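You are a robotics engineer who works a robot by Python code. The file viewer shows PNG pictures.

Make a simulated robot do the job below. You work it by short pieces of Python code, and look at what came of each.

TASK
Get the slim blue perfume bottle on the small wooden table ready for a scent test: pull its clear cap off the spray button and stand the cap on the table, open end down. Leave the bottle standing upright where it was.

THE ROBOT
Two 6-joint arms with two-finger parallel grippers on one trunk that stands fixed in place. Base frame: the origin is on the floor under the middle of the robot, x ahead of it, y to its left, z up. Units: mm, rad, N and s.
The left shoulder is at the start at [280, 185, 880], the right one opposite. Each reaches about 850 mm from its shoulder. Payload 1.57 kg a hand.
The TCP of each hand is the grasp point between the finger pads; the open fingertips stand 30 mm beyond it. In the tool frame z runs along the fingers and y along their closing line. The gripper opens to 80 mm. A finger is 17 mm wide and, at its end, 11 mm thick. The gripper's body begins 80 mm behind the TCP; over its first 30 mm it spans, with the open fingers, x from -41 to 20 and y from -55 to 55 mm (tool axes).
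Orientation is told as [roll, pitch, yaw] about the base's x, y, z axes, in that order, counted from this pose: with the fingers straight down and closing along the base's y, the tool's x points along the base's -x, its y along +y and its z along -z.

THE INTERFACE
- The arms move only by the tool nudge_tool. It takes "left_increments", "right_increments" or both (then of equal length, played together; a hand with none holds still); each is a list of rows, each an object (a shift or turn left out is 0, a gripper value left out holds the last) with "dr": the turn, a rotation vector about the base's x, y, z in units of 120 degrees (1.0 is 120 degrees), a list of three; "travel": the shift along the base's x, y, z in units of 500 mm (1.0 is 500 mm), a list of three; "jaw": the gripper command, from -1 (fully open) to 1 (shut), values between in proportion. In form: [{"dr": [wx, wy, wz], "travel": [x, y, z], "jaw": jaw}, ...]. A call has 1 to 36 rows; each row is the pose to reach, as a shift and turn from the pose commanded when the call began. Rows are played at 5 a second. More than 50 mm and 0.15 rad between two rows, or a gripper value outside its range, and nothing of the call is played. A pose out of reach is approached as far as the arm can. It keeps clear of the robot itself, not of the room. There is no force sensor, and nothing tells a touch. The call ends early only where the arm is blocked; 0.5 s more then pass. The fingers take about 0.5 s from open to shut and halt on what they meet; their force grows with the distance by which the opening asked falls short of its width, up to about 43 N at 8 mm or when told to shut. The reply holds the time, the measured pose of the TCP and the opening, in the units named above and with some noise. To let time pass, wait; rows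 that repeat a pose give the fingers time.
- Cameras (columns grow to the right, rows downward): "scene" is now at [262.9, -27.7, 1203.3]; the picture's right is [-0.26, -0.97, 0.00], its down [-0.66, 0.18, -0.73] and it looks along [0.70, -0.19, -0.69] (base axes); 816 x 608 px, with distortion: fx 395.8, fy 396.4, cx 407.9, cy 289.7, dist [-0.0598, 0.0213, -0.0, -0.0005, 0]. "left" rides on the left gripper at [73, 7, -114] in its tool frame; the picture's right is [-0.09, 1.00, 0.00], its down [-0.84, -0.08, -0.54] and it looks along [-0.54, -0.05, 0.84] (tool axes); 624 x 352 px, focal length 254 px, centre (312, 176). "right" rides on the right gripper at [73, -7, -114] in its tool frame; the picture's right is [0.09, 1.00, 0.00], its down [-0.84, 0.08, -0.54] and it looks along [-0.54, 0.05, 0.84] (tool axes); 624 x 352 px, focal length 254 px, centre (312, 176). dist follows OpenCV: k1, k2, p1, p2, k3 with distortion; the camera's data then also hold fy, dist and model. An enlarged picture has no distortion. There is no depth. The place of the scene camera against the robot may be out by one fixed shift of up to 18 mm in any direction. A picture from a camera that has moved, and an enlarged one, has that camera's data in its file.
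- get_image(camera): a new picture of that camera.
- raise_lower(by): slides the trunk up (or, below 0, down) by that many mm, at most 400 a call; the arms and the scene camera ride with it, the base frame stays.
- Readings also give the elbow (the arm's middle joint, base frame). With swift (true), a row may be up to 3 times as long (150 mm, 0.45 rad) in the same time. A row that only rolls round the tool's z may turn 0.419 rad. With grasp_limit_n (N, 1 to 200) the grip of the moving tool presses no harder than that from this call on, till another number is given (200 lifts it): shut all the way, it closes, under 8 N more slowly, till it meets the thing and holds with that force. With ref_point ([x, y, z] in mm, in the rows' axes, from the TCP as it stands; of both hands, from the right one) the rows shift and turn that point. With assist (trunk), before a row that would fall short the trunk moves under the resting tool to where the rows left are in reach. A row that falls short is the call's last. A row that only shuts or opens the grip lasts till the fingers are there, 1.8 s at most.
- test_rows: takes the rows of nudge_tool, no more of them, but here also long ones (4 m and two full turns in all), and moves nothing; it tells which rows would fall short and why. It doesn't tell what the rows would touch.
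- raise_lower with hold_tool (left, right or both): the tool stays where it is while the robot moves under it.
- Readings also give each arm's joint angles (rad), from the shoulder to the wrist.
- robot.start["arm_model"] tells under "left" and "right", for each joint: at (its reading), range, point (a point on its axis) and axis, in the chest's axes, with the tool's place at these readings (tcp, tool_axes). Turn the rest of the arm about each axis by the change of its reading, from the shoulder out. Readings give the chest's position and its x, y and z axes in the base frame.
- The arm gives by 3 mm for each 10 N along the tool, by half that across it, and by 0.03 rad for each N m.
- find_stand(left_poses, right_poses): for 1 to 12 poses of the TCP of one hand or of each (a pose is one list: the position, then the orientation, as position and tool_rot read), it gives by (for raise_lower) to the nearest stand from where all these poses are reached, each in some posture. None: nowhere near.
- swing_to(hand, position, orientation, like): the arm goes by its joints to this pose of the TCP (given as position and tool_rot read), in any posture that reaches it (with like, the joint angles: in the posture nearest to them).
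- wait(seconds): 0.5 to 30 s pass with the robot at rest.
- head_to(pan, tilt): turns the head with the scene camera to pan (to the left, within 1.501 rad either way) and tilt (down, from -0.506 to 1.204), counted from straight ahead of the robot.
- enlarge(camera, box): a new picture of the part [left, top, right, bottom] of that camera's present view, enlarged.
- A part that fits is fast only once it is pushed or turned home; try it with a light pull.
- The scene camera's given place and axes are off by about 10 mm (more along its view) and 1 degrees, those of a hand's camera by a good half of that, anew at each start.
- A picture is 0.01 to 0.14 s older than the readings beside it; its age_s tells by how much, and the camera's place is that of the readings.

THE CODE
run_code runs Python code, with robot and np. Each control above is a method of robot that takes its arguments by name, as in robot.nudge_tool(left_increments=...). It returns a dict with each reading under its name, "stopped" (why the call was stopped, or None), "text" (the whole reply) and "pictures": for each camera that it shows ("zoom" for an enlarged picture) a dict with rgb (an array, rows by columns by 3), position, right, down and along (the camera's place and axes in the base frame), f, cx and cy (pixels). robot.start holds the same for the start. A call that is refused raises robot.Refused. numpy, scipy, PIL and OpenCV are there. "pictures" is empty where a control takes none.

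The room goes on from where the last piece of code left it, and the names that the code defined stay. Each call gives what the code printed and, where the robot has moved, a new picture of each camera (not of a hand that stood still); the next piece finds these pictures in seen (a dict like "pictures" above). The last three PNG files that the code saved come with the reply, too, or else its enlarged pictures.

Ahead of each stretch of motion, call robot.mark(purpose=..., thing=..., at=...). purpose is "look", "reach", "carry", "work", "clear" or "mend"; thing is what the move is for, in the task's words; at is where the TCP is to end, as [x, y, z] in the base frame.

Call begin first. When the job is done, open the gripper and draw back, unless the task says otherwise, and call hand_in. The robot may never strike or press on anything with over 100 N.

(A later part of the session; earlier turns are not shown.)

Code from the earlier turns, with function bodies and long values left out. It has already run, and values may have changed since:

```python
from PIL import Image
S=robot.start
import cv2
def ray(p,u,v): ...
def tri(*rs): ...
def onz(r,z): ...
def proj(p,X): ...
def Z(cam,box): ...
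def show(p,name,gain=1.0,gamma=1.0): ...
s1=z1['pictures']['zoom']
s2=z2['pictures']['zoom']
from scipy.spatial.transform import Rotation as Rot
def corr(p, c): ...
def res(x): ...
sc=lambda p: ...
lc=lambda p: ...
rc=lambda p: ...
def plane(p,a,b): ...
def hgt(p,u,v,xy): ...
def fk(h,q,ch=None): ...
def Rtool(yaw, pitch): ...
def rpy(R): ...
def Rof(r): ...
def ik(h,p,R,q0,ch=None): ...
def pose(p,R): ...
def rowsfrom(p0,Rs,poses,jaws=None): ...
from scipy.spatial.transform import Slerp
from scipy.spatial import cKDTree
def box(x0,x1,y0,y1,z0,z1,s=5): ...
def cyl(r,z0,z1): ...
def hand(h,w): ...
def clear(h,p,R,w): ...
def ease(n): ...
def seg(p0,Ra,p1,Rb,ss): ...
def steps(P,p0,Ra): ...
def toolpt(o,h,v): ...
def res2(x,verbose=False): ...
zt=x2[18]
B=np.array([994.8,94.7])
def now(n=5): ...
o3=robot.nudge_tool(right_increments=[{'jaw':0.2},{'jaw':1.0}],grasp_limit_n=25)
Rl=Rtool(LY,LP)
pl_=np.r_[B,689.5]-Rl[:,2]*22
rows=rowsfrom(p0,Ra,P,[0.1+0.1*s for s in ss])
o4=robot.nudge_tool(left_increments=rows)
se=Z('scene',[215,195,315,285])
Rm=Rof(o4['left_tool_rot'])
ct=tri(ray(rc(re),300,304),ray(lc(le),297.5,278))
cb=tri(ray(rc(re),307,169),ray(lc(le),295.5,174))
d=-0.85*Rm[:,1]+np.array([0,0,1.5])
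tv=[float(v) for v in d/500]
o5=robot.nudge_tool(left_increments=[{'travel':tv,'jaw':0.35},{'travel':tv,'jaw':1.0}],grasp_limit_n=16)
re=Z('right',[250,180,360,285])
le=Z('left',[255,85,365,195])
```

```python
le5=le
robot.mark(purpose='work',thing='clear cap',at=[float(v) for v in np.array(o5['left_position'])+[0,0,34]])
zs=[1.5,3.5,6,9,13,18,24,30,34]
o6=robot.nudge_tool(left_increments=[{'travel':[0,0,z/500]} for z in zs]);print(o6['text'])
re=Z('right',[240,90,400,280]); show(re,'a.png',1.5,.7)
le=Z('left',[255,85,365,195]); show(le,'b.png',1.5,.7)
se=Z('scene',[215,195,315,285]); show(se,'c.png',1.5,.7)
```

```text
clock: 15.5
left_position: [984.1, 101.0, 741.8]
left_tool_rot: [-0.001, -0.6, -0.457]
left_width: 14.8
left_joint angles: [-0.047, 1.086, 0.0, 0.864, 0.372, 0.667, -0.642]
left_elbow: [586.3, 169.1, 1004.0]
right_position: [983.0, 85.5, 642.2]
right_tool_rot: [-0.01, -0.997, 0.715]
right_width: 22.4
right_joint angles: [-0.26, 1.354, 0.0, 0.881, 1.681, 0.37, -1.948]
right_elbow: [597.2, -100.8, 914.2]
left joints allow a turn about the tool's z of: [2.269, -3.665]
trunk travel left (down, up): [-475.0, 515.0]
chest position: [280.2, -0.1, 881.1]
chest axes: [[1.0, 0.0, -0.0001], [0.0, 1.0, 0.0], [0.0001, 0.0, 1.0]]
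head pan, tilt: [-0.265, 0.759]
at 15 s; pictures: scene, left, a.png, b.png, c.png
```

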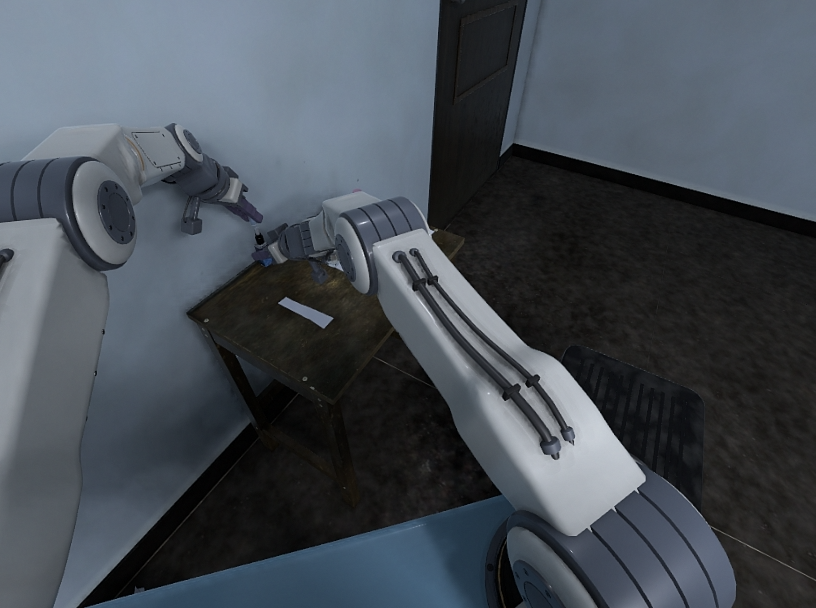

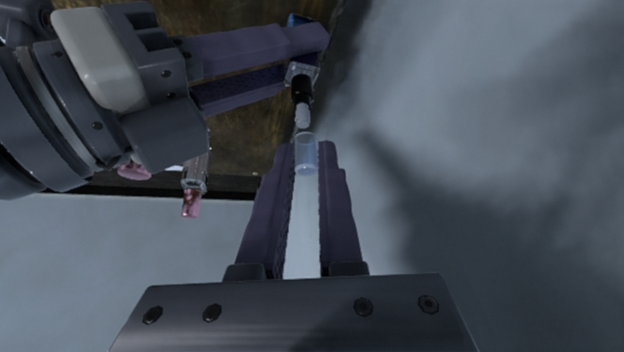

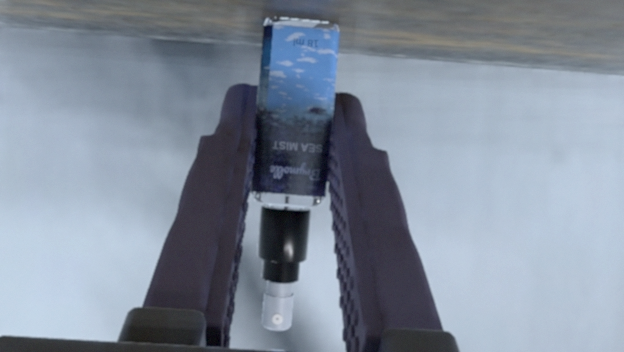

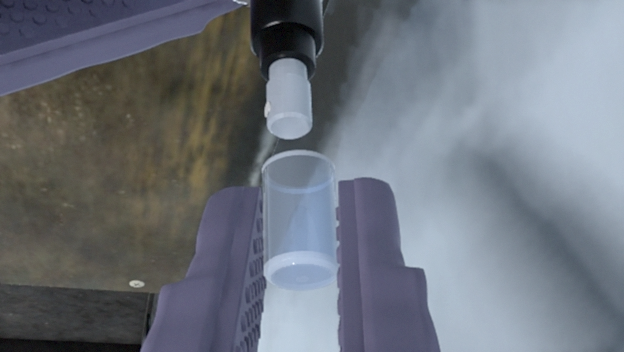

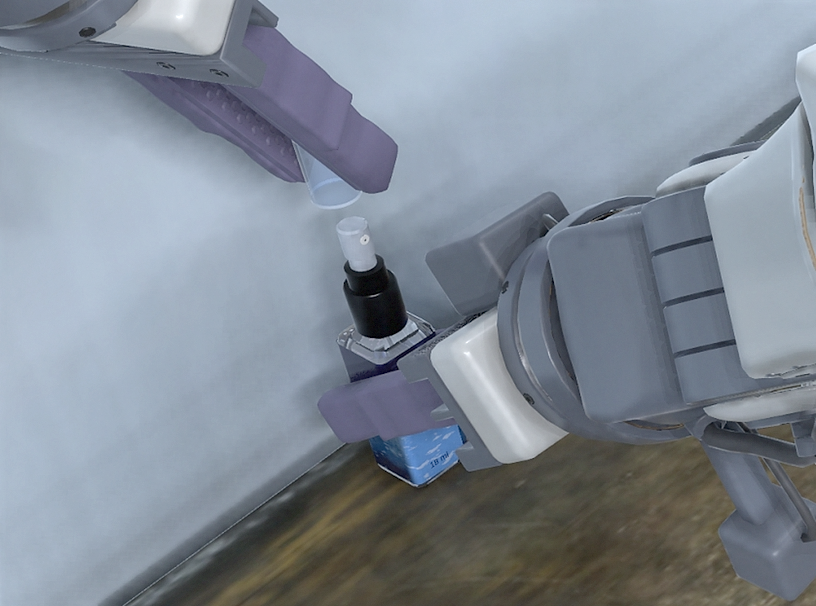

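```python
B2=B+(np.array(o6['right_position'])-o3['right_position'])[:2]
a_=np.array([np.cos(.715),np.sin(.715)])
print('base front edge',hgt(rc(re),302,17,B2-a_*10.5)[0],'collar top front',hgt(rc(re),283,261,B2-a_*8.3)[0])
# cap's rim centre in the left tool frame (same picture place as when it sat on the collar)
R5=Rof(o5['left_tool_rot']);capb=R5.T@(np.r_[994.6,94.0,673.5]-o5['left_position']);up=R5.T@[0,0,1.];print(capb,up)
p0=np.array(o6['left_position']);Ra=Rof(o6['left_tool_rot'])
C=np.array([928.,120.]);Rp=Rot.from_euler('z',2,degrees=True).as_matrix()@R5
Rp=R5
pc=np.r_[C,zt]-Rp@capb;print('contact TCP',pc)
def bez(pts,s):
    pts=[np.array(p,float) for p in pts]
    while len(pts)>1: pts=[a+(b-a)*s for a,b in zip(pts,pts[1:])]
    return pts[0]
n=14;ss=ease(n);ph=pc+[0,0,6]
sl=Slerp([0,1],Rot.from_matrix([Ra,Rp]))
PL=[(bez([p0,np.r_[p0[:2]+(ph-p0)[:2]*.65,p0[2]+6],np.r_[ph[:2],p0[2]-15],ph],s),sl(s).as_matrix()) for s in ss]
q0=np.array(o6['right_position']);Rq=Rof(o6['right_tool_rot']);Rend=Rtool(38,42);qe=np.array([893,12,742.])
s2_=np.r_[np.zeros(4),ease(n-4)];slr=Slerp([0,1],Rot.from_matrix([Rq,Rend]))
PR=[(bez([q0,q0-Rq[:,2]*70,qe],s),slr(s**2).as_matrix()) for s in s2_]
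wr=[30,40,48,48]+[48+32*max(0,(s-.6)/.4) for s in s2_[4:]]
ql=o6['left_joint angles'];qr=o6['right_joint angles']
for (a,Ra_),(b,Rb_),w in zip(PR,PL,wr):
    A=clear('right',a,Ra_,w);Bq=clear('left',b,Rb_,15);ql,_=ik('left',b,Rb_,ql);qr,_=ik('right',a,Ra_,qr)
    cb=b+Rb_@capb
    print(cb.round(),round(np.linalg.norm(cb[:2]-B2)),a.round(),round(w),np.round(A[1:]),np.round(Bq[1:]),round(cKDTree(A[0]).query(np.vstack([Bq[0],cb]))[0].min()),ql[4:],qr[4:])
RL=rowsfrom(p0,Ra,PL);RR=rowsfrom(q0,Rq,PR,[1-w/40 for w in wr])
print(robot.test_rows(left_increments=RL,right_increments=RR)['text'])
```

```text
base front edge [986.9   83.9  600.05] collar top front [988.15  85.81 672.77]
[ 9.98 -0.92 35.62] [-0.56 -0.   -0.83]
contact TCP [918.   126.1  634.19]
[992.  96. 707.] 2 [983.  86. 642.] 30 [47. 17. 32.] [ 30. 113. 115.] 34 [ 0.38  0.66 -0.65] [ 1.71  0.37 -1.98]
[987.  98. 708.] 7 [983.  86. 642.] 40 [46. 17. 32.] [ 32. 114. 116.] 32 [ 0.4   0.63 -0.67] [ 1.71  0.37 -1.98]
[980. 100. 708.] 15 [983.  86. 642.] 48 [46. 17. 32.] [ 35. 114. 118.] 29 [ 0.42  0.6  -0.7 ] [ 1.71  0.37 -1.98]
[971. 104. 707.] 24 [983.  86. 642.] 48 [46. 17. 32.] [ 39. 113. 120.] 25 [ 0.45  0.57 -0.74] [ 1.71  0.37 -1.98]
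[962. 107. 704.] 34 [980.  83. 644.] 48 [49. 20. 32.] [ 43. 111. 123.] 21 [ 0.48  0.54 -0.78] [ 1.74  0.38 -2.02]
[953. 111. 699.] 43 [974.  78. 650.] 48 [58. 26. 32.] [ 47. 105. 126.] 23 [ 0.52  0.5  -0.83] [ 1.82  0.39 -2.1 ]
[945. 114. 691.] 52 [964.  69. 660.] 48 [71. 36. 32.] [ 51.  97. 129.] 19 [ 0.56  0.47 -0.88] [ 1.89  0.4  -2.19]
[939. 116. 679.] 59 [951.  59. 672.] 48 [87. 49. 33.] [ 53.  86. 133.] 9 [ 0.62  0.43 -0.95] [ 1.94  0.41 -2.25]
[934. 118. 665.] 64 [938.  48. 686.] 48 [104.  63.  38.] [ 56.  71. 135.] 5 [ 0.68  0.4  -1.01] [ 1.94  0.41 -2.27]
[931. 119. 649.] 67 [925.  37. 701.] 52 [121.  78.  36.] [ 57.  56. 137.] 17 [ 0.74  0.37 -1.08] [ 1.91  0.4  -2.24]
[929. 120. 633.] 69 [912.  27. 716.] 63 [137.  92.  31.] [ 58.  39. 138.] 31 [ 0.8   0.35 -1.15] [ 1.85  0.38 -2.18]
[928. 120. 619.] 70 [902.  19. 729.] 72 [149. 104.  31.] [ 58.  25. 138.] 30 [ 0.86  0.33 -1.21] [ 1.76  0.36 -2.09]
[928. 120. 609.] 70 [896.  14. 739.] 78 [157. 113.  29.] [ 58.  15. 139.] 23 [ 0.89  0.32 -1.25] [ 1.67  0.35 -2.  ]
[928. 120. 605.] 70 [893.  12. 742.] 80 [160. 117.  28.] [ 58.  11. 139.] 23 [ 0.91  0.32 -1.26] [ 1.63  0.34 -1.97]
every row is in reach
at 15 s; pictures: scene
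```

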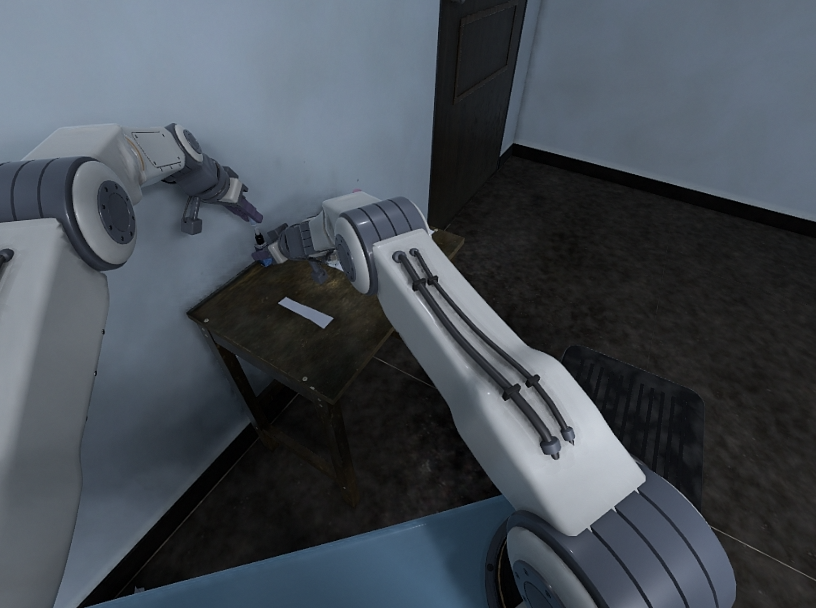

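```python
C=np.array([920.,132.]);pc=np.r_[C,zt]-Rp@capb;ph=pc+[0,0,5.5];print(pc)
n=12;ss=ease(n)
PL=[(bez([p0,np.r_[p0[:2]+(ph-p0)[:2]*.7+[0,8],p0[2]+6],np.r_[ph[:2],p0[2]-20],ph],s),sl(s).as_matrix()) for s in ss]
RH=cKDTree(clear('right',q0,Rq,22.4)[0]);mins=[]
for b,Rb_ in PL:
    Bq=clear('left',b,Rb_,15);cb=b+Rb_@capb;mins.append(RH.query(np.vstack([Bq[0],cb]))[0].min())
    print(cb.round(),round(np.linalg.norm(cb[:2]-B2)),np.round(Bq[1:]),round(mins[-1]))
RL=rowsfrom(p0,Ra,PL);t=robot.test_rows(left_increments=RL)['text'];print(t)
if 'every row is in reach' in t and min(mins)>15:
    robot.mark(purpose='carry',thing='clear cap',at=[float(v) for v in pc])
    o7=robot.nudge_tool(left_increments=RL);print(o7['text'])
    rf=robot.get_image(camera='right')['pictures']['right'];u,v=proj(rc(rf),np.r_[C,zt+15]);print(u,v)
    re=Z('right',[int(u-70),int(v-55),int(u+70),int(v+55)]); show(re,'a.png',1.6,.7)
    le=Z('left',[255,85,365,195]); show(le,'b.png',1.6,.7)
    u,v=proj(sc(S['pictures']['scene']),np.r_[C,zt+15]);se=Z('scene',[int(u-45),int(v-40),int(u+45),int(v+40)]); show(se,'c.png',1.6,.7)
```

```text
[910.   138.1  634.19]
[991.  97. 707.] 4 [ 30. 113. 116.] 34
[983. 102. 708.] 13 [ 32. 114. 120.] 32
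[972. 109. 707.] 26 [ 35. 113. 125.] 29
[960. 116. 705.] 40 [ 39. 111. 131.] 24
[948. 122. 699.] 53 [ 43. 105. 137.] 23
[938. 126. 689.] 64 [ 47.  95. 143.] 21
[930. 129. 675.] 72 [ 50.  81. 147.] 21
[925. 131. 658.] 78 [ 53.  64. 150.] 28
[922. 132. 639.] 81 [ 54.  45. 151.] 31
[920. 132. 622.] 82 [ 55.  28. 152.] 33
[920. 132. 609.] 82 [ 55.  16. 152.] 36
[920. 132. 605.] 82 [ 55.  11. 152.] 36
every row is in reach
clock: 18.4
left_position: [910.4, 137.7, 642.9]
left_tool_rot: [-0.005, -0.585, -0.454]
left_width: 14.8
left_joint angles: [0.016, 1.018, 0.0, 1.393, 0.932, 0.323, -1.307]
left_elbow: [575.1, 192.1, 1020.8]
right_position: [983.0, 85.5, 642.2]
right_tool_rot: [-0.01, -0.995, 0.715]
right_width: 22.4
right_joint angles: [-0.26, 1.354, 0.0, 0.881, 1.681, 0.37, -1.948]
right_elbow: [597.2, -100.8, 914.2]
left joints allow a turn about the tool's z of: [1.571, -4.363]
trunk travel left (down, up): [-475.0, 515.0]
chest position: [280.2, -0.1, 881.1]
chest axes: [[1.0, 0.0, -0.0001], [0.0, 1.0, 0.0], [0.0001, 0.0, 1.0]]
head pan, tilt: [-0.265, 0.759]
477.70953656179154 131.98818634527328
at 18 s; pictures: scene, left, a.png, b.png, c.png
```

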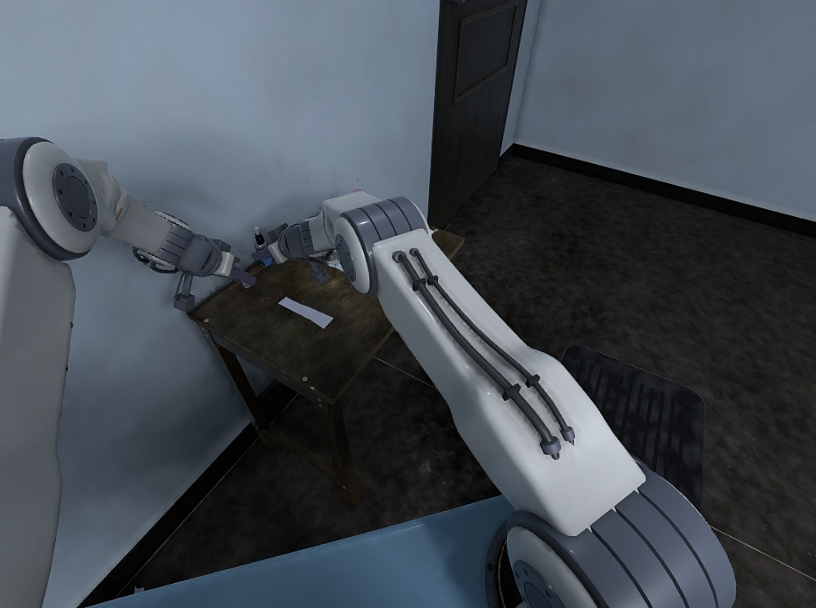

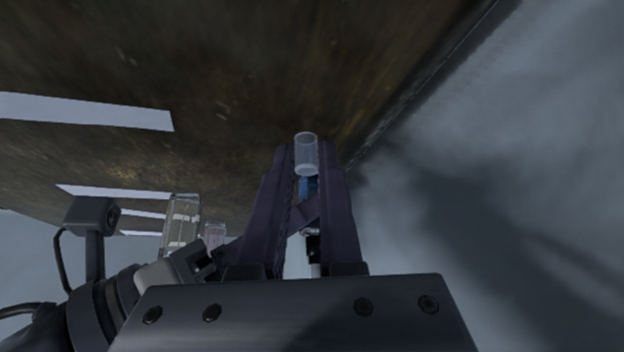

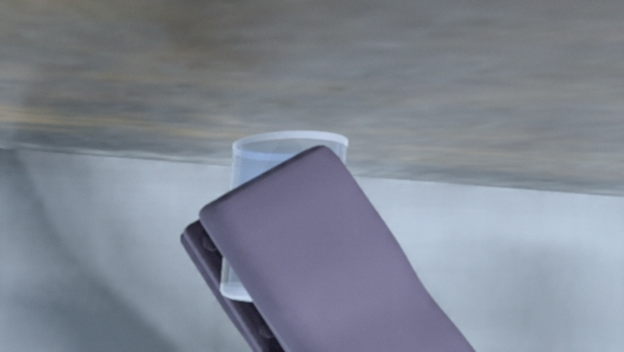

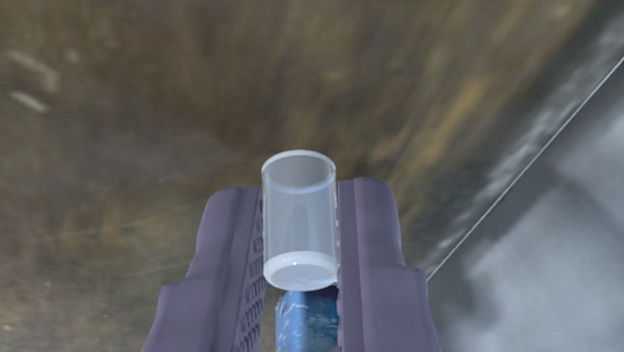

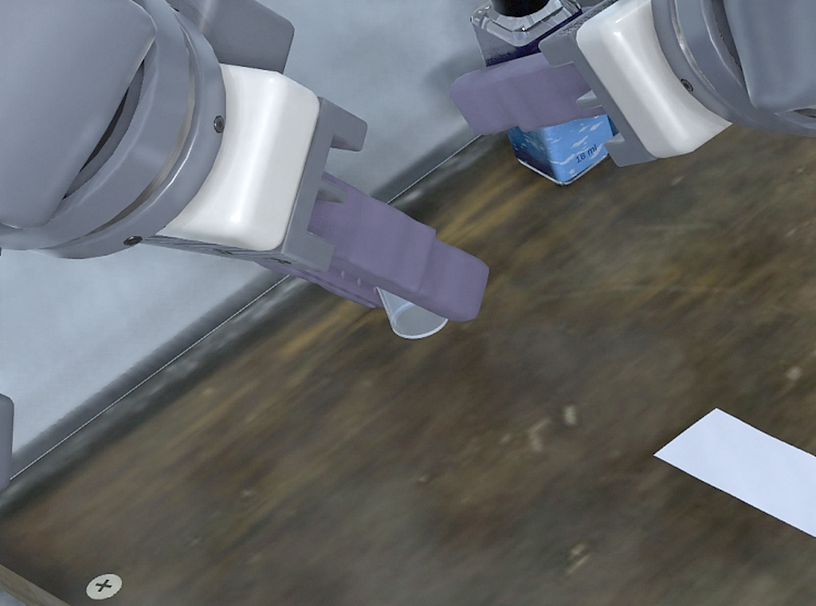

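```python
R7=Rof(o7['left_tool_rot']);print('rim by kinematics',o7['left_position']+R7@capb,'axis',R7@up)
print('rim tri',tri(ray(rc(re),291,143),ray(lc(le),298,172)), tri(ray(rc(re),291,143),ray(lc(le),298,172),ray(sc(se),418,318)))
lg=Z('left',[120,80,240,160]); show(lg,'a.png',1.6,.7)
rg=Z('right',[330,0,624,200]); show(rg,'b.png',1.6,.7)
sg=Z('scene',[240,275,320,335]); show(sg,'c.png',1.6,.7)
```

```text
rim by kinematics [920.12 131.74 607.7 ] axis [ 0.01 -0.    1.  ]
rim tri (array([922.26, 130.38, 607.45]), [1.4, 1.4]) (array([921.92, 131.58, 607.5 ]), [1.7, 1.6, 1.2])
at 18 s; pictures: a.png, b.png, c.png
```

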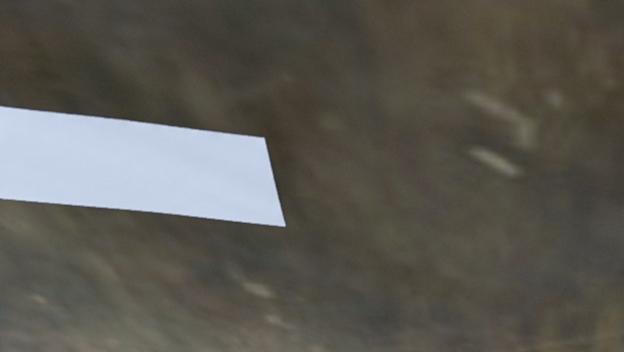

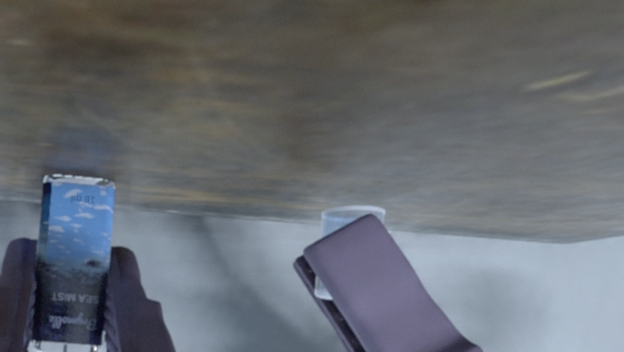

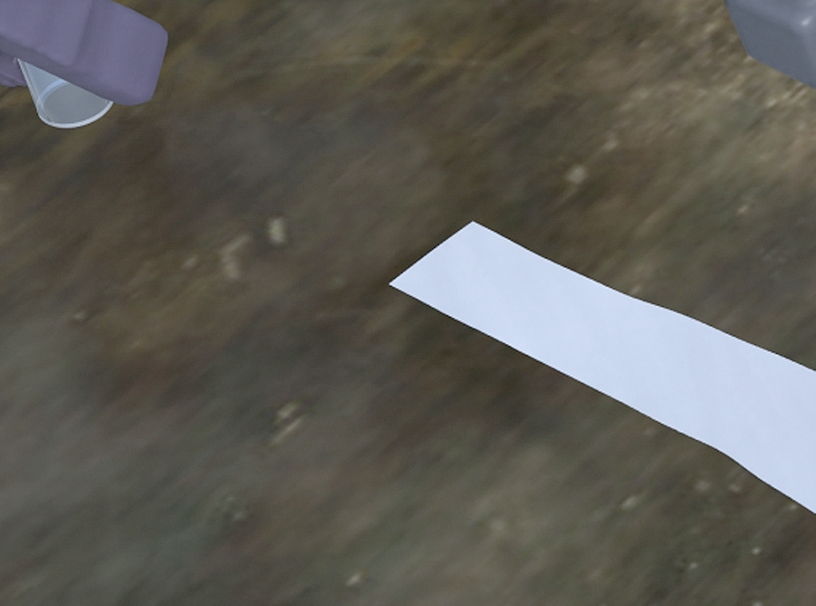

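```python
print('scratch',tri(ray(rc(rg),557,81),ray(lc(lg),495,162)),tri(ray(rc(rg),557,81),ray(lc(lg),495,162),ray(sc(sg),276,231)))
print('paper',tri(ray(lc(lg),265,138),ray(sc(sg),389,284)),tri(ray(lc(lg),286,227),ray(sc(sg),473,221)))
```

```text
scratch (array([883.64,  92.72, 598.64]), [2.0, 2.0]) (array([883.23,  93.53, 598.44]), [2.3, 1.9, 0.8])
paper (array([860.6 ,  71.75, 599.  ]), [0.2, 0.2]) (array([874.79,  54.77, 599.14]), [0.2, 0.2])
at 18 s; pictures: none, as the robot has not moved
```

```python
robot.mark(purpose='carry',thing='clear cap',at=[910.4,137.7,633.9])
drv=[0,0,0]
e=Rot.from_matrix(R5@R7.T).as_rotvec();print(e)
rows=[{'travel':[0,0,-z/500],'dr':[float(v) for v in e*f/np.radians(120)]} for z,f in((3,.5),(6,1),(8,1),(9,1))]
o8=robot.nudge_tool(left_increments=rows);print(o8['text'])
R8=Rof(o8['left_tool_rot']);print('rim by kinematics',o8['left_position']+R8@capb,'axis',R8@up)
re=Z('right',[407,70,547,180]); show(re,'a.png',1.6,.7)
le=Z('left',[255,85,365,195]); show(le,'b.png',1.6,.7)
se=Z('scene',[225,260,275,305]); show(se,'c.png',1.6,.7)
```

```text
[-0.   -0.01 -0.  ]
clock: 19.4
left_position: [911.3, 138.1, 632.6]
left_tool_rot: [-0.001, -0.595, -0.458]
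left_width: 14.8
left_joint angles: [0.017, 1.038, 0.0, 1.389, 1.002, 0.311, -1.382]
left_elbow: [580.2, 193.1, 1015.3]
right_position: [983.0, 85.5, 642.2]
right_tool_rot: [-0.01, -0.995, 0.715]
right_width: 22.4
right_joint angles: [-0.26, 1.354, 0.0, 0.881, 1.681, 0.37, -1.948]
right_elbow: [597.2, -100.8, 914.2]
left joints allow a turn about the tool's z of: [1.571, -4.363]
trunk travel left (down, up): [-475.0, 515.0]
chest position: [280.2, -0.1, 881.1]
chest axes: [[1.0, 0.0, -0.0001], [0.0, 1.0, 0.0], [0.0001, 0.0, 1.0]]
head pan, tilt: [-0.265, 0.759]
rim by kinematics [921.37 132.07 597.51] axis [-0. -0.  1.]
at 19 s; pictures: scene, left, a.png, b.png, c.png
```

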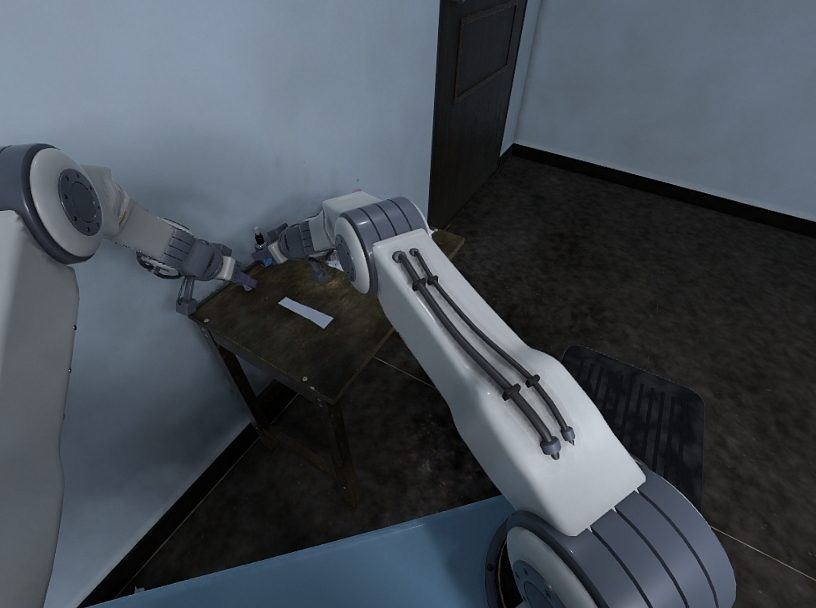

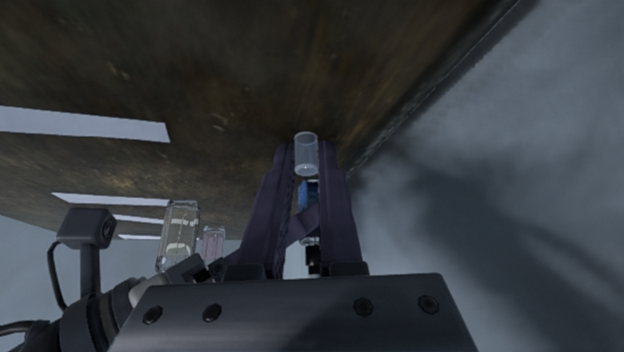

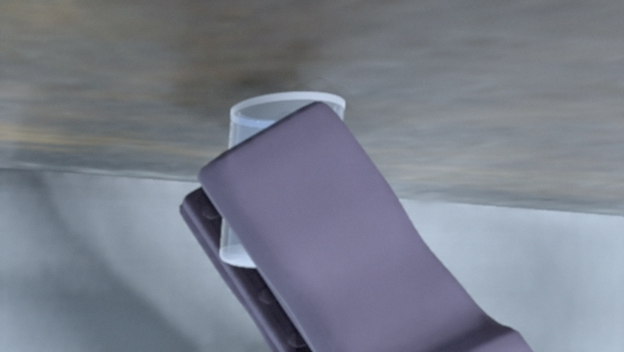

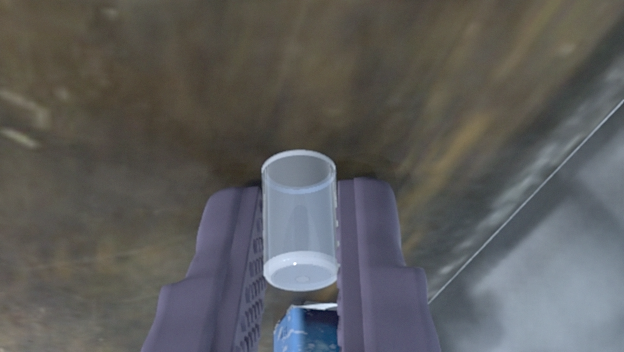

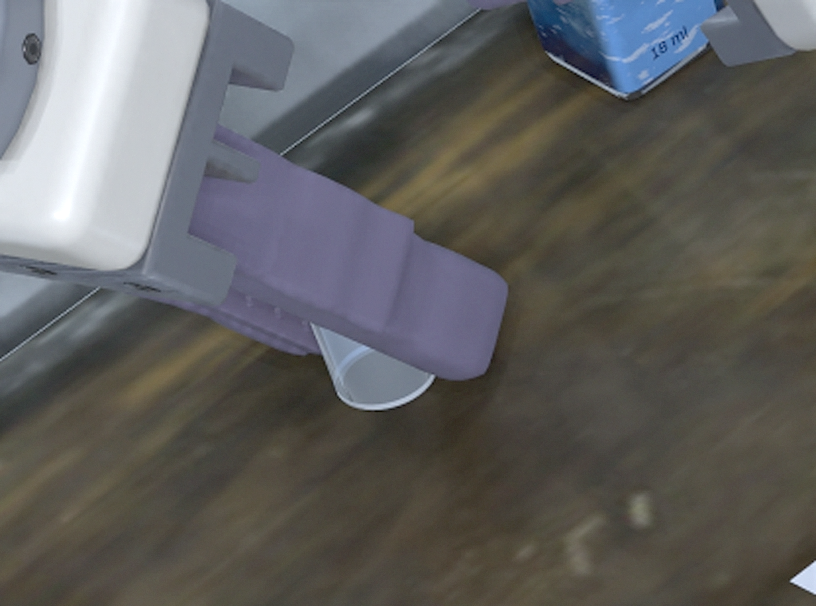

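```python
rim=tri(ray(rc(re),288,107),ray(lc(le),298,172));print(rim)
cam=rc(re)['position'];C2=np.array([921.8,131.5]);dd=(C2-cam[:2]);dd/=np.linalg.norm(dd)
print('rim near edge',hgt(rc(re),292,91.5,C2-dd*8)[0])
rh=Z('right',[285,85,345,119]); show(rh,'a.png',1.6,.7)
ri=Z('right',[447,85,507,119]); show(ri,'b.png',1.6,.7)
# plane sweep of the table texture between left and scene cameras round the cap
lw=Z('left',[200,40,420,200]);sw=Z('scene',[215,265,305,335])
def samp(p,P):
    v=P-p['position'];z=v@p['along'];u=p['cx']+p['f']*(v@p['right'])/z;w=p['cy']+p['f']*(v@p['down'])/z
    return cv2.remap(p['rgb'].astype(np.float32).mean(2),u.astype(np.float32),w.astype(np.float32),cv2.INTER_LINEAR)
gx,gy=np.meshgrid(np.arange(865,912,.25),np.arange(80,135,.25))
def hp(a): return cv2.GaussianBlur(a,(0,0),3)-cv2.GaussianBlur(a,(0,0),20)
best=[]
for z in np.arange(593,604,.5):
    P=np.dstack([gx,gy,np.full_like(gx,z)]);a=hp(samp(lc(lw),P));b=hp(samp(sc(sw),P))
    r=cv2.matchTemplate(a,b[24:-24,24:-24],cv2.TM_CCOEFF_NORMED);i=np.unravel_index(r.argmax(),r.shape);print(z,round(float(r.max()),2),(np.array(i[::-1])-24)*.25)
for z in (596,597.5,599): print(z,onz(ray(lc(le),298,172),z)-onz(ray(sc(se),386,379),z))
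```

```text
(array([923.35, 130.4 , 598.84]), [1.2, 1.2])
rim near edge [921.7  123.23 599.85]
593.0 0.27 [-2.25 -6.  ]
593.5 0.55 [-1.75 -6.  ]
594.0 0.81 [-1.5 -6. ]
594.5 0.96 [-1.5 -6. ]
595.0 0.97 [-1.25 -5.5 ]
595.5 0.98 [-1.25 -4.75]
596.0 0.98 [-1.25 -4.  ]
596.5 0.98 [-1.25 -3.25]
597.0 0.98 [-1.   -2.75]
597.5 0.99 [-1. -2.]
598.0 0.99 [-1.   -1.25]
598.5 0.99 [-1.  -0.5]
599.0 0.98 [-0.75  0.25]
599.5 0.98 [-0.75  1.  ]
600.0 0.98 [-0.75  1.75]
600.5 0.97 [-0.75  2.25]
601.0 0.97 [-0.75  3.  ]
601.5 0.96 [-0.75  3.75]
602.0 0.95 [-0.75  4.5 ]
602.5 0.94 [-0.5   5.25]
603.0 0.93 [-0.5  6. ]
603.5 0.86 [-0.5  6. ]
596 [ 1.24 -4.29  0.  ]
597.5 [ 0.88 -2.59  0.  ]
599 [ 0.51 -0.89  0.  ]
at 19 s; pictures: a.png, b.png
```

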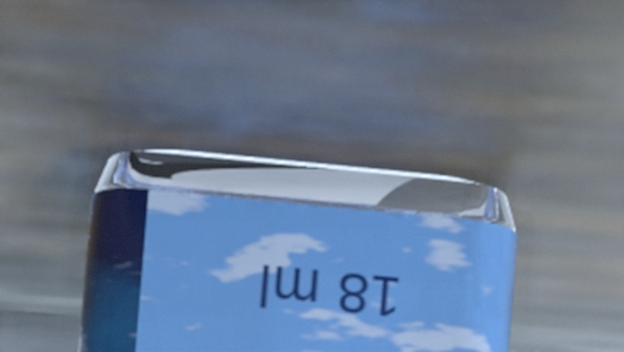

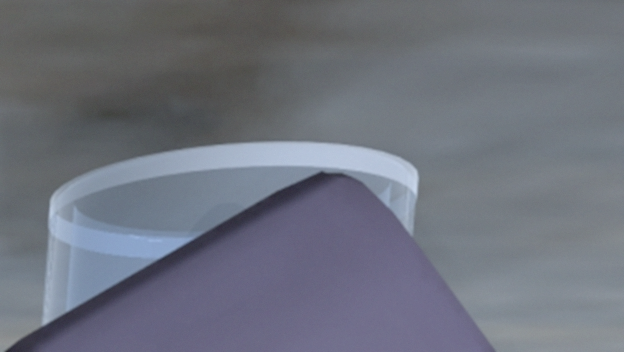

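```python
p0=np.array(o8['left_position']);Ra=R8;q0=np.array(o8['right_position']);Rq=Rof(o8['right_tool_rot'])
k=4;n=12;s2_=np.r_[np.zeros(k),ease(n)]
pe=np.array([822,170,770.]);Le=Rtool(-20,62);qe=np.array([872,-8,765.]);Rend=Rtool(36,46)
sl=Slerp([0,1],Rot.from_matrix([Ra,Le]));slr=Slerp([0,1],Rot.from_matrix([Rq,Rend]))
PL=[(bez([p0,p0-Ra[:,2]*80,pe],s),sl(s**2).as_matrix()) for s in s2_]
PR=[(bez([q0,q0-Rq[:,2]*85,qe],s),slr(s**2).as_matrix()) for s in s2_]
wl=[19,26,34,36]+[36+44*min(1,max(0,(s-.3)/.6)) for s in s2_[k:]]
wr=[26,34,42,44]+[44+36*min(1,max(0,(s-.55)/.4)) for s in s2_[k:]]
ok=True
for (a,Ra_),(b,Rb_),w,w2_ in zip(PR,PL,wr,wl):
    A=clear('right',a,Ra_,w);Bq=clear('left',b,Rb_,w2_);hh=cKDTree(A[0]).query(Bq[0])[0].min()
    dcap=cKDTree(Bq[0]).query(np.array([np.r_[C2,z] for z in np.arange(599,625,4)]))[0].min()-8
    dbot=cKDTree(A[0]).query(np.array([np.r_[B2,z] for z in np.arange(599,697,4)]))[0].min()-12
    print(a.round(),b.round(),np.round(A[1:]),np.round(Bq[1:]),round(hh),round(dcap),round(dbot));ok&=hh>15 and A[3]>18
RL=rowsfrom(p0,Ra,PL,[1-w/40 for w in wl]);RR=rowsfrom(q0,Rq,PR,[1-w/40 for w in wr])
t=robot.test_rows(left_increments=RL,right_increments=RR)['text'];print(t,ok)
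if ok and 'every row is in reach' in t:
    robot.mark(purpose='clear',thing='clear cap and slim blue perfume bottle',at=[float(v) for v in pe])
    o9=robot.nudge_tool(left_increments=RL,right_increments=RR);print(o9['text'])
    se=Z('scene',[215,215,315,305]); show(se,'a.png',1.6,.7)
    rf=robot.get_image(camera='right')['pictures']['right'];lf=robot.get_image(camera='left')['pictures']['left']
    for cam,f,cf,nm in(('right',rf,rc,'b.png'),('left',lf,lc,'c.png')):
        U=np.array([proj(cf(f),X) for X in(np.r_[C2,599],np.r_[B2,599],np.r_[B2,697])]);print(cam,U)
        bx=[max(0,int(U[:,0].min()-25)),max(0,int(U[:,1].min()-20)),min(624,int(U[:,0].max()+25)),min(352,int(U[:,1].max()+15))]
        zz=Z(cam,bx);show(zz,nm,1.6,.7);globals()['fin_'+cam]=zz
```

```text
[983.  86. 642.] [911. 138. 633.] [47. 18. 32.] [ 55.   4. 150.] 35 0 1
[983.  86. 642.] [911. 138. 633.] [47. 18. 32.] [ 55.   4. 148.] 35 4 5
[983.  86. 642.] [911. 138. 633.] [46. 18. 32.] [ 55.   4. 145.] 34 8 9
[983.  86. 642.] [911. 138. 633.] [46. 18. 32.] [ 55.   4. 144.] 33 9 10
[981.  84. 644.] [910. 139. 635.] [49. 20. 32.] [ 55.   6. 145.] 34 9 10
[975.  79. 649.] [905. 141. 642.] [57. 25. 32.] [ 57.  14. 148.] 35 9 10
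[966.  71. 657.] [899. 144. 653.] [69. 34. 32.] [ 60.  25. 153.] 36 12 10
[955.  62. 668.] [890. 148. 667.] [83. 45. 32.] [ 63.  38. 160.] 39 24 17
[942.  51. 681.] [880. 152. 683.] [100.  58.  38.] [ 67.  54. 166.] 47 42 31
[928.  39. 696.] [869. 156. 700.] [118.  72.  40.] [ 68.  71. 172.] 56 63 47
[914.  27. 712.] [858. 160. 717.] [136.  87.  36.] [ 69.  88. 178.] 62 84 65
[901.  16. 727.] [847. 163. 733.] [152. 102.  34.] [ 71. 104. 184.] 66 104 85
[890.   7. 742.] [837. 166. 748.] [167. 116.  31.] [ 72. 118. 191.] 68 122 103
[880.  -1. 754.] [829. 168. 759.] [178. 128.  35.] [ 75. 130. 197.] 70 136 118
[874.  -6. 762.] [824. 170. 767.] [186. 136.  42.] [ 78. 138. 203.] 74 144 128
[872.  -8. 765.] [822. 170. 770.] [189. 138.  45.] [ 79. 140. 205.] 76 148 132
every row is in reach True
clock: 24.6
left_position: [820.0, 168.9, 770.6]
left_tool_rot: [-0.009, -0.493, -0.335]
left_width: 79.9
left_joint angles: [0.051, 0.557, 0.0, 1.765, 0.494, 0.405, -0.805]
left_elbow: [482.2, 194.8, 1140.9]
right_position: [873.1, -8.2, 763.0]
right_tool_rot: [0.008, -0.772, 0.626]
right_width: 77.8
right_joint angles: [-0.176, 0.717, 0.0, 1.634, 1.349, 0.325, -1.672]
right_elbow: [521.0, -144.4, 1105.6]
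left joints allow a turn about the tool's z of: [2.094, -3.84]
right joints allow a turn about the tool's z of: [4.712, -1.396]
trunk travel left (down, up): [-475.0, 515.0]
chest position: [280.2, -0.1, 881.1]
chest axes: [[1.0, 0.0, -0.0001], [0.0, 1.0, 0.0], [0.0001, 0.0, 1.0]]
head pan, tilt: [-0.265, 0.759]
right [[384.18  69.18]
 [319.69  80.62]
 [315.45 152.7 ]]
left [[311.58 101.23]
 [307.7  139.98]
 [308.71 197.99]]
at 25 s; pictures: scene, right, left, a.png, b.png, c.png
```

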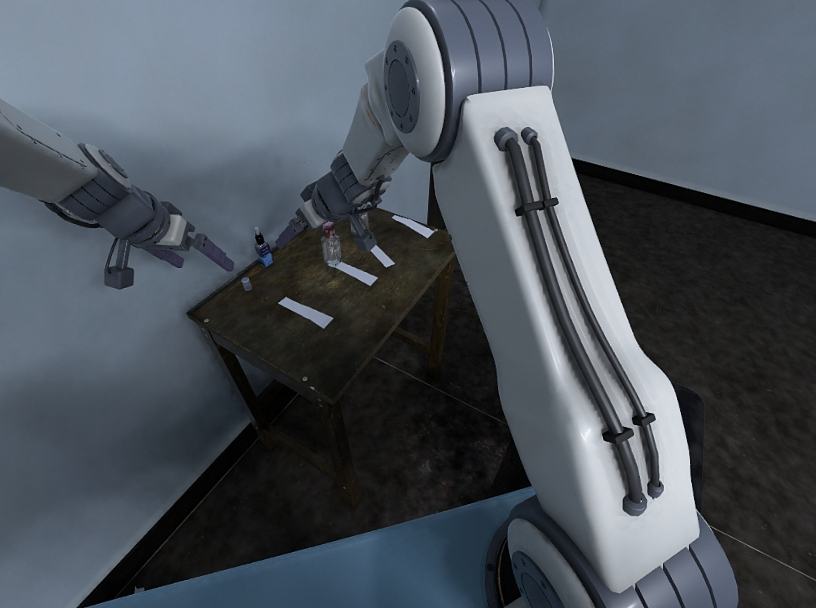

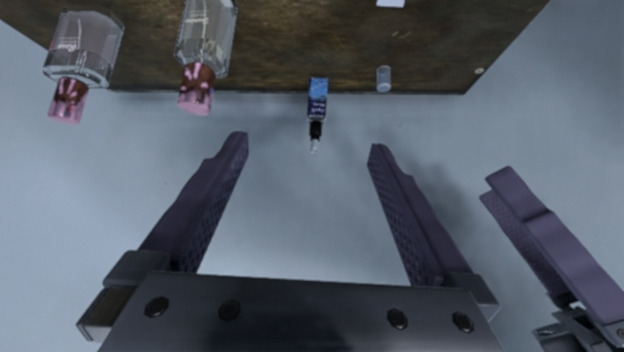

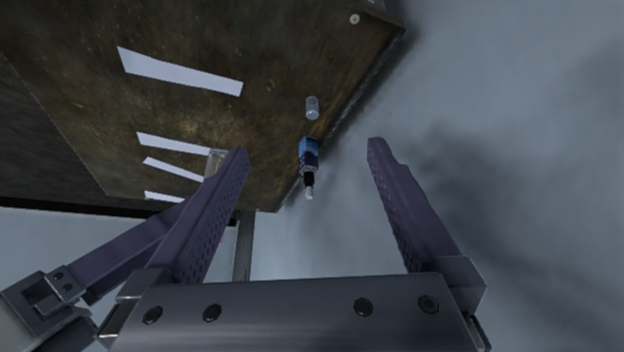

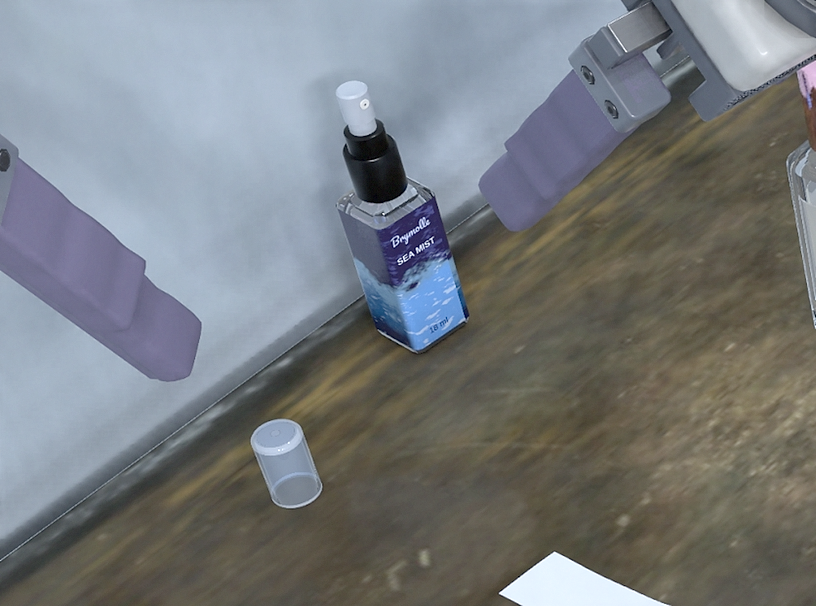

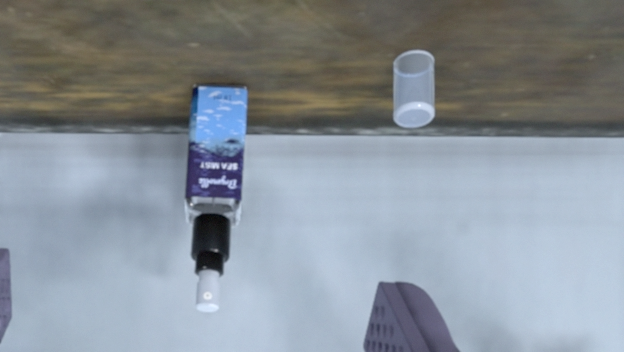

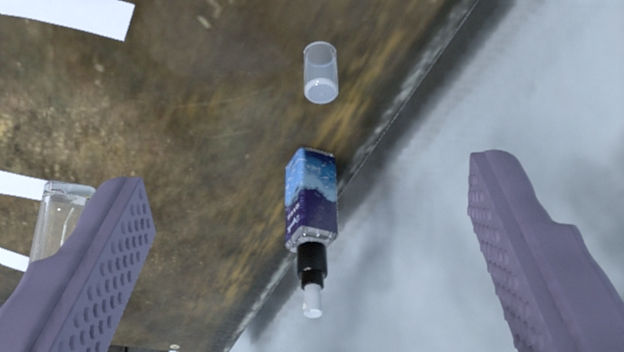

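```python
f1=Z('scene',[215,205,315,285]);f2=Z('scene',[170,160,490,420])
print('bottle foot start',onz(ray(sc(s1),418,472),zt),'now',onz(ray(sc(se),418,353),zt))
g_=lambda p:(np.clip(p['rgb']/255.*1.6,0,1)**.7*255).astype(np.uint8)
Image.fromarray(np.hstack([g_(s2),g_(f2)])).save('a.png')
```

```text
bottle foot start [980.58  96.68 599.09] now [980.08  95.8  599.09]
at 25 s; pictures: a.png
```

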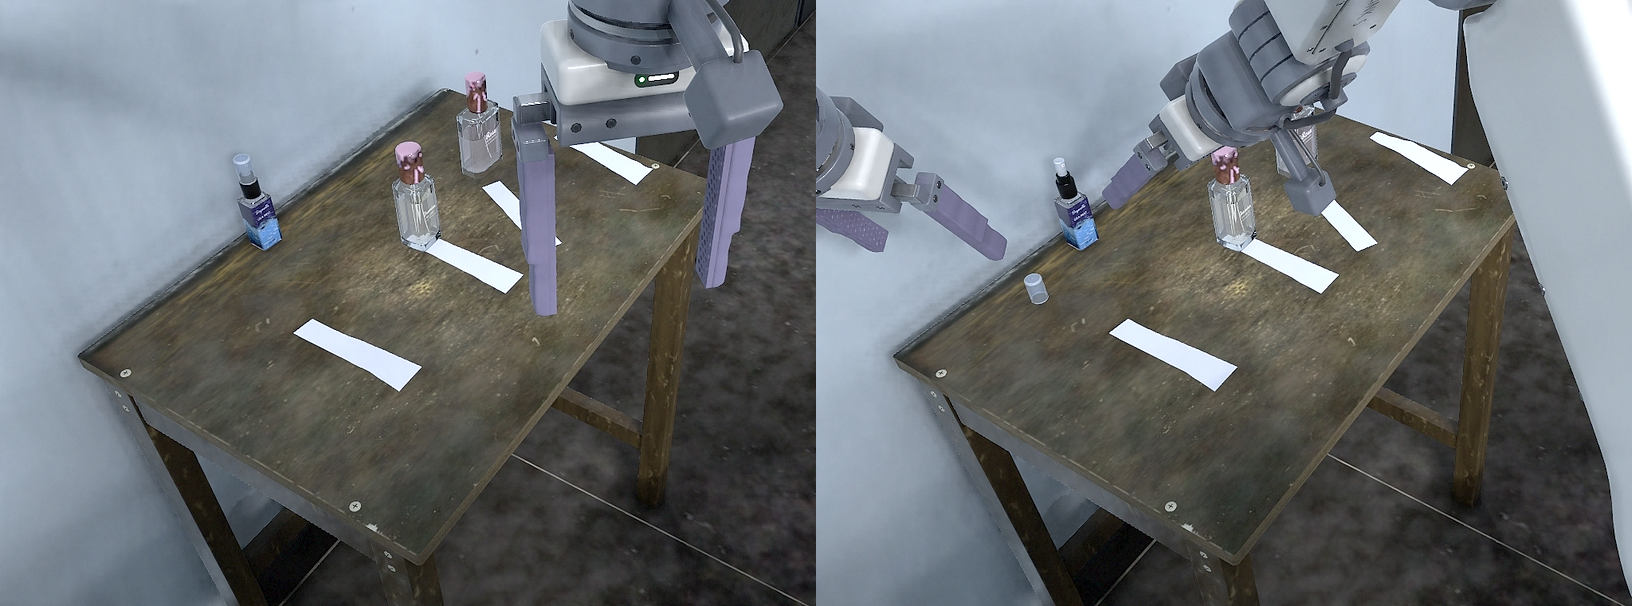

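Request:
hand_in()

```text
Handed in.
```

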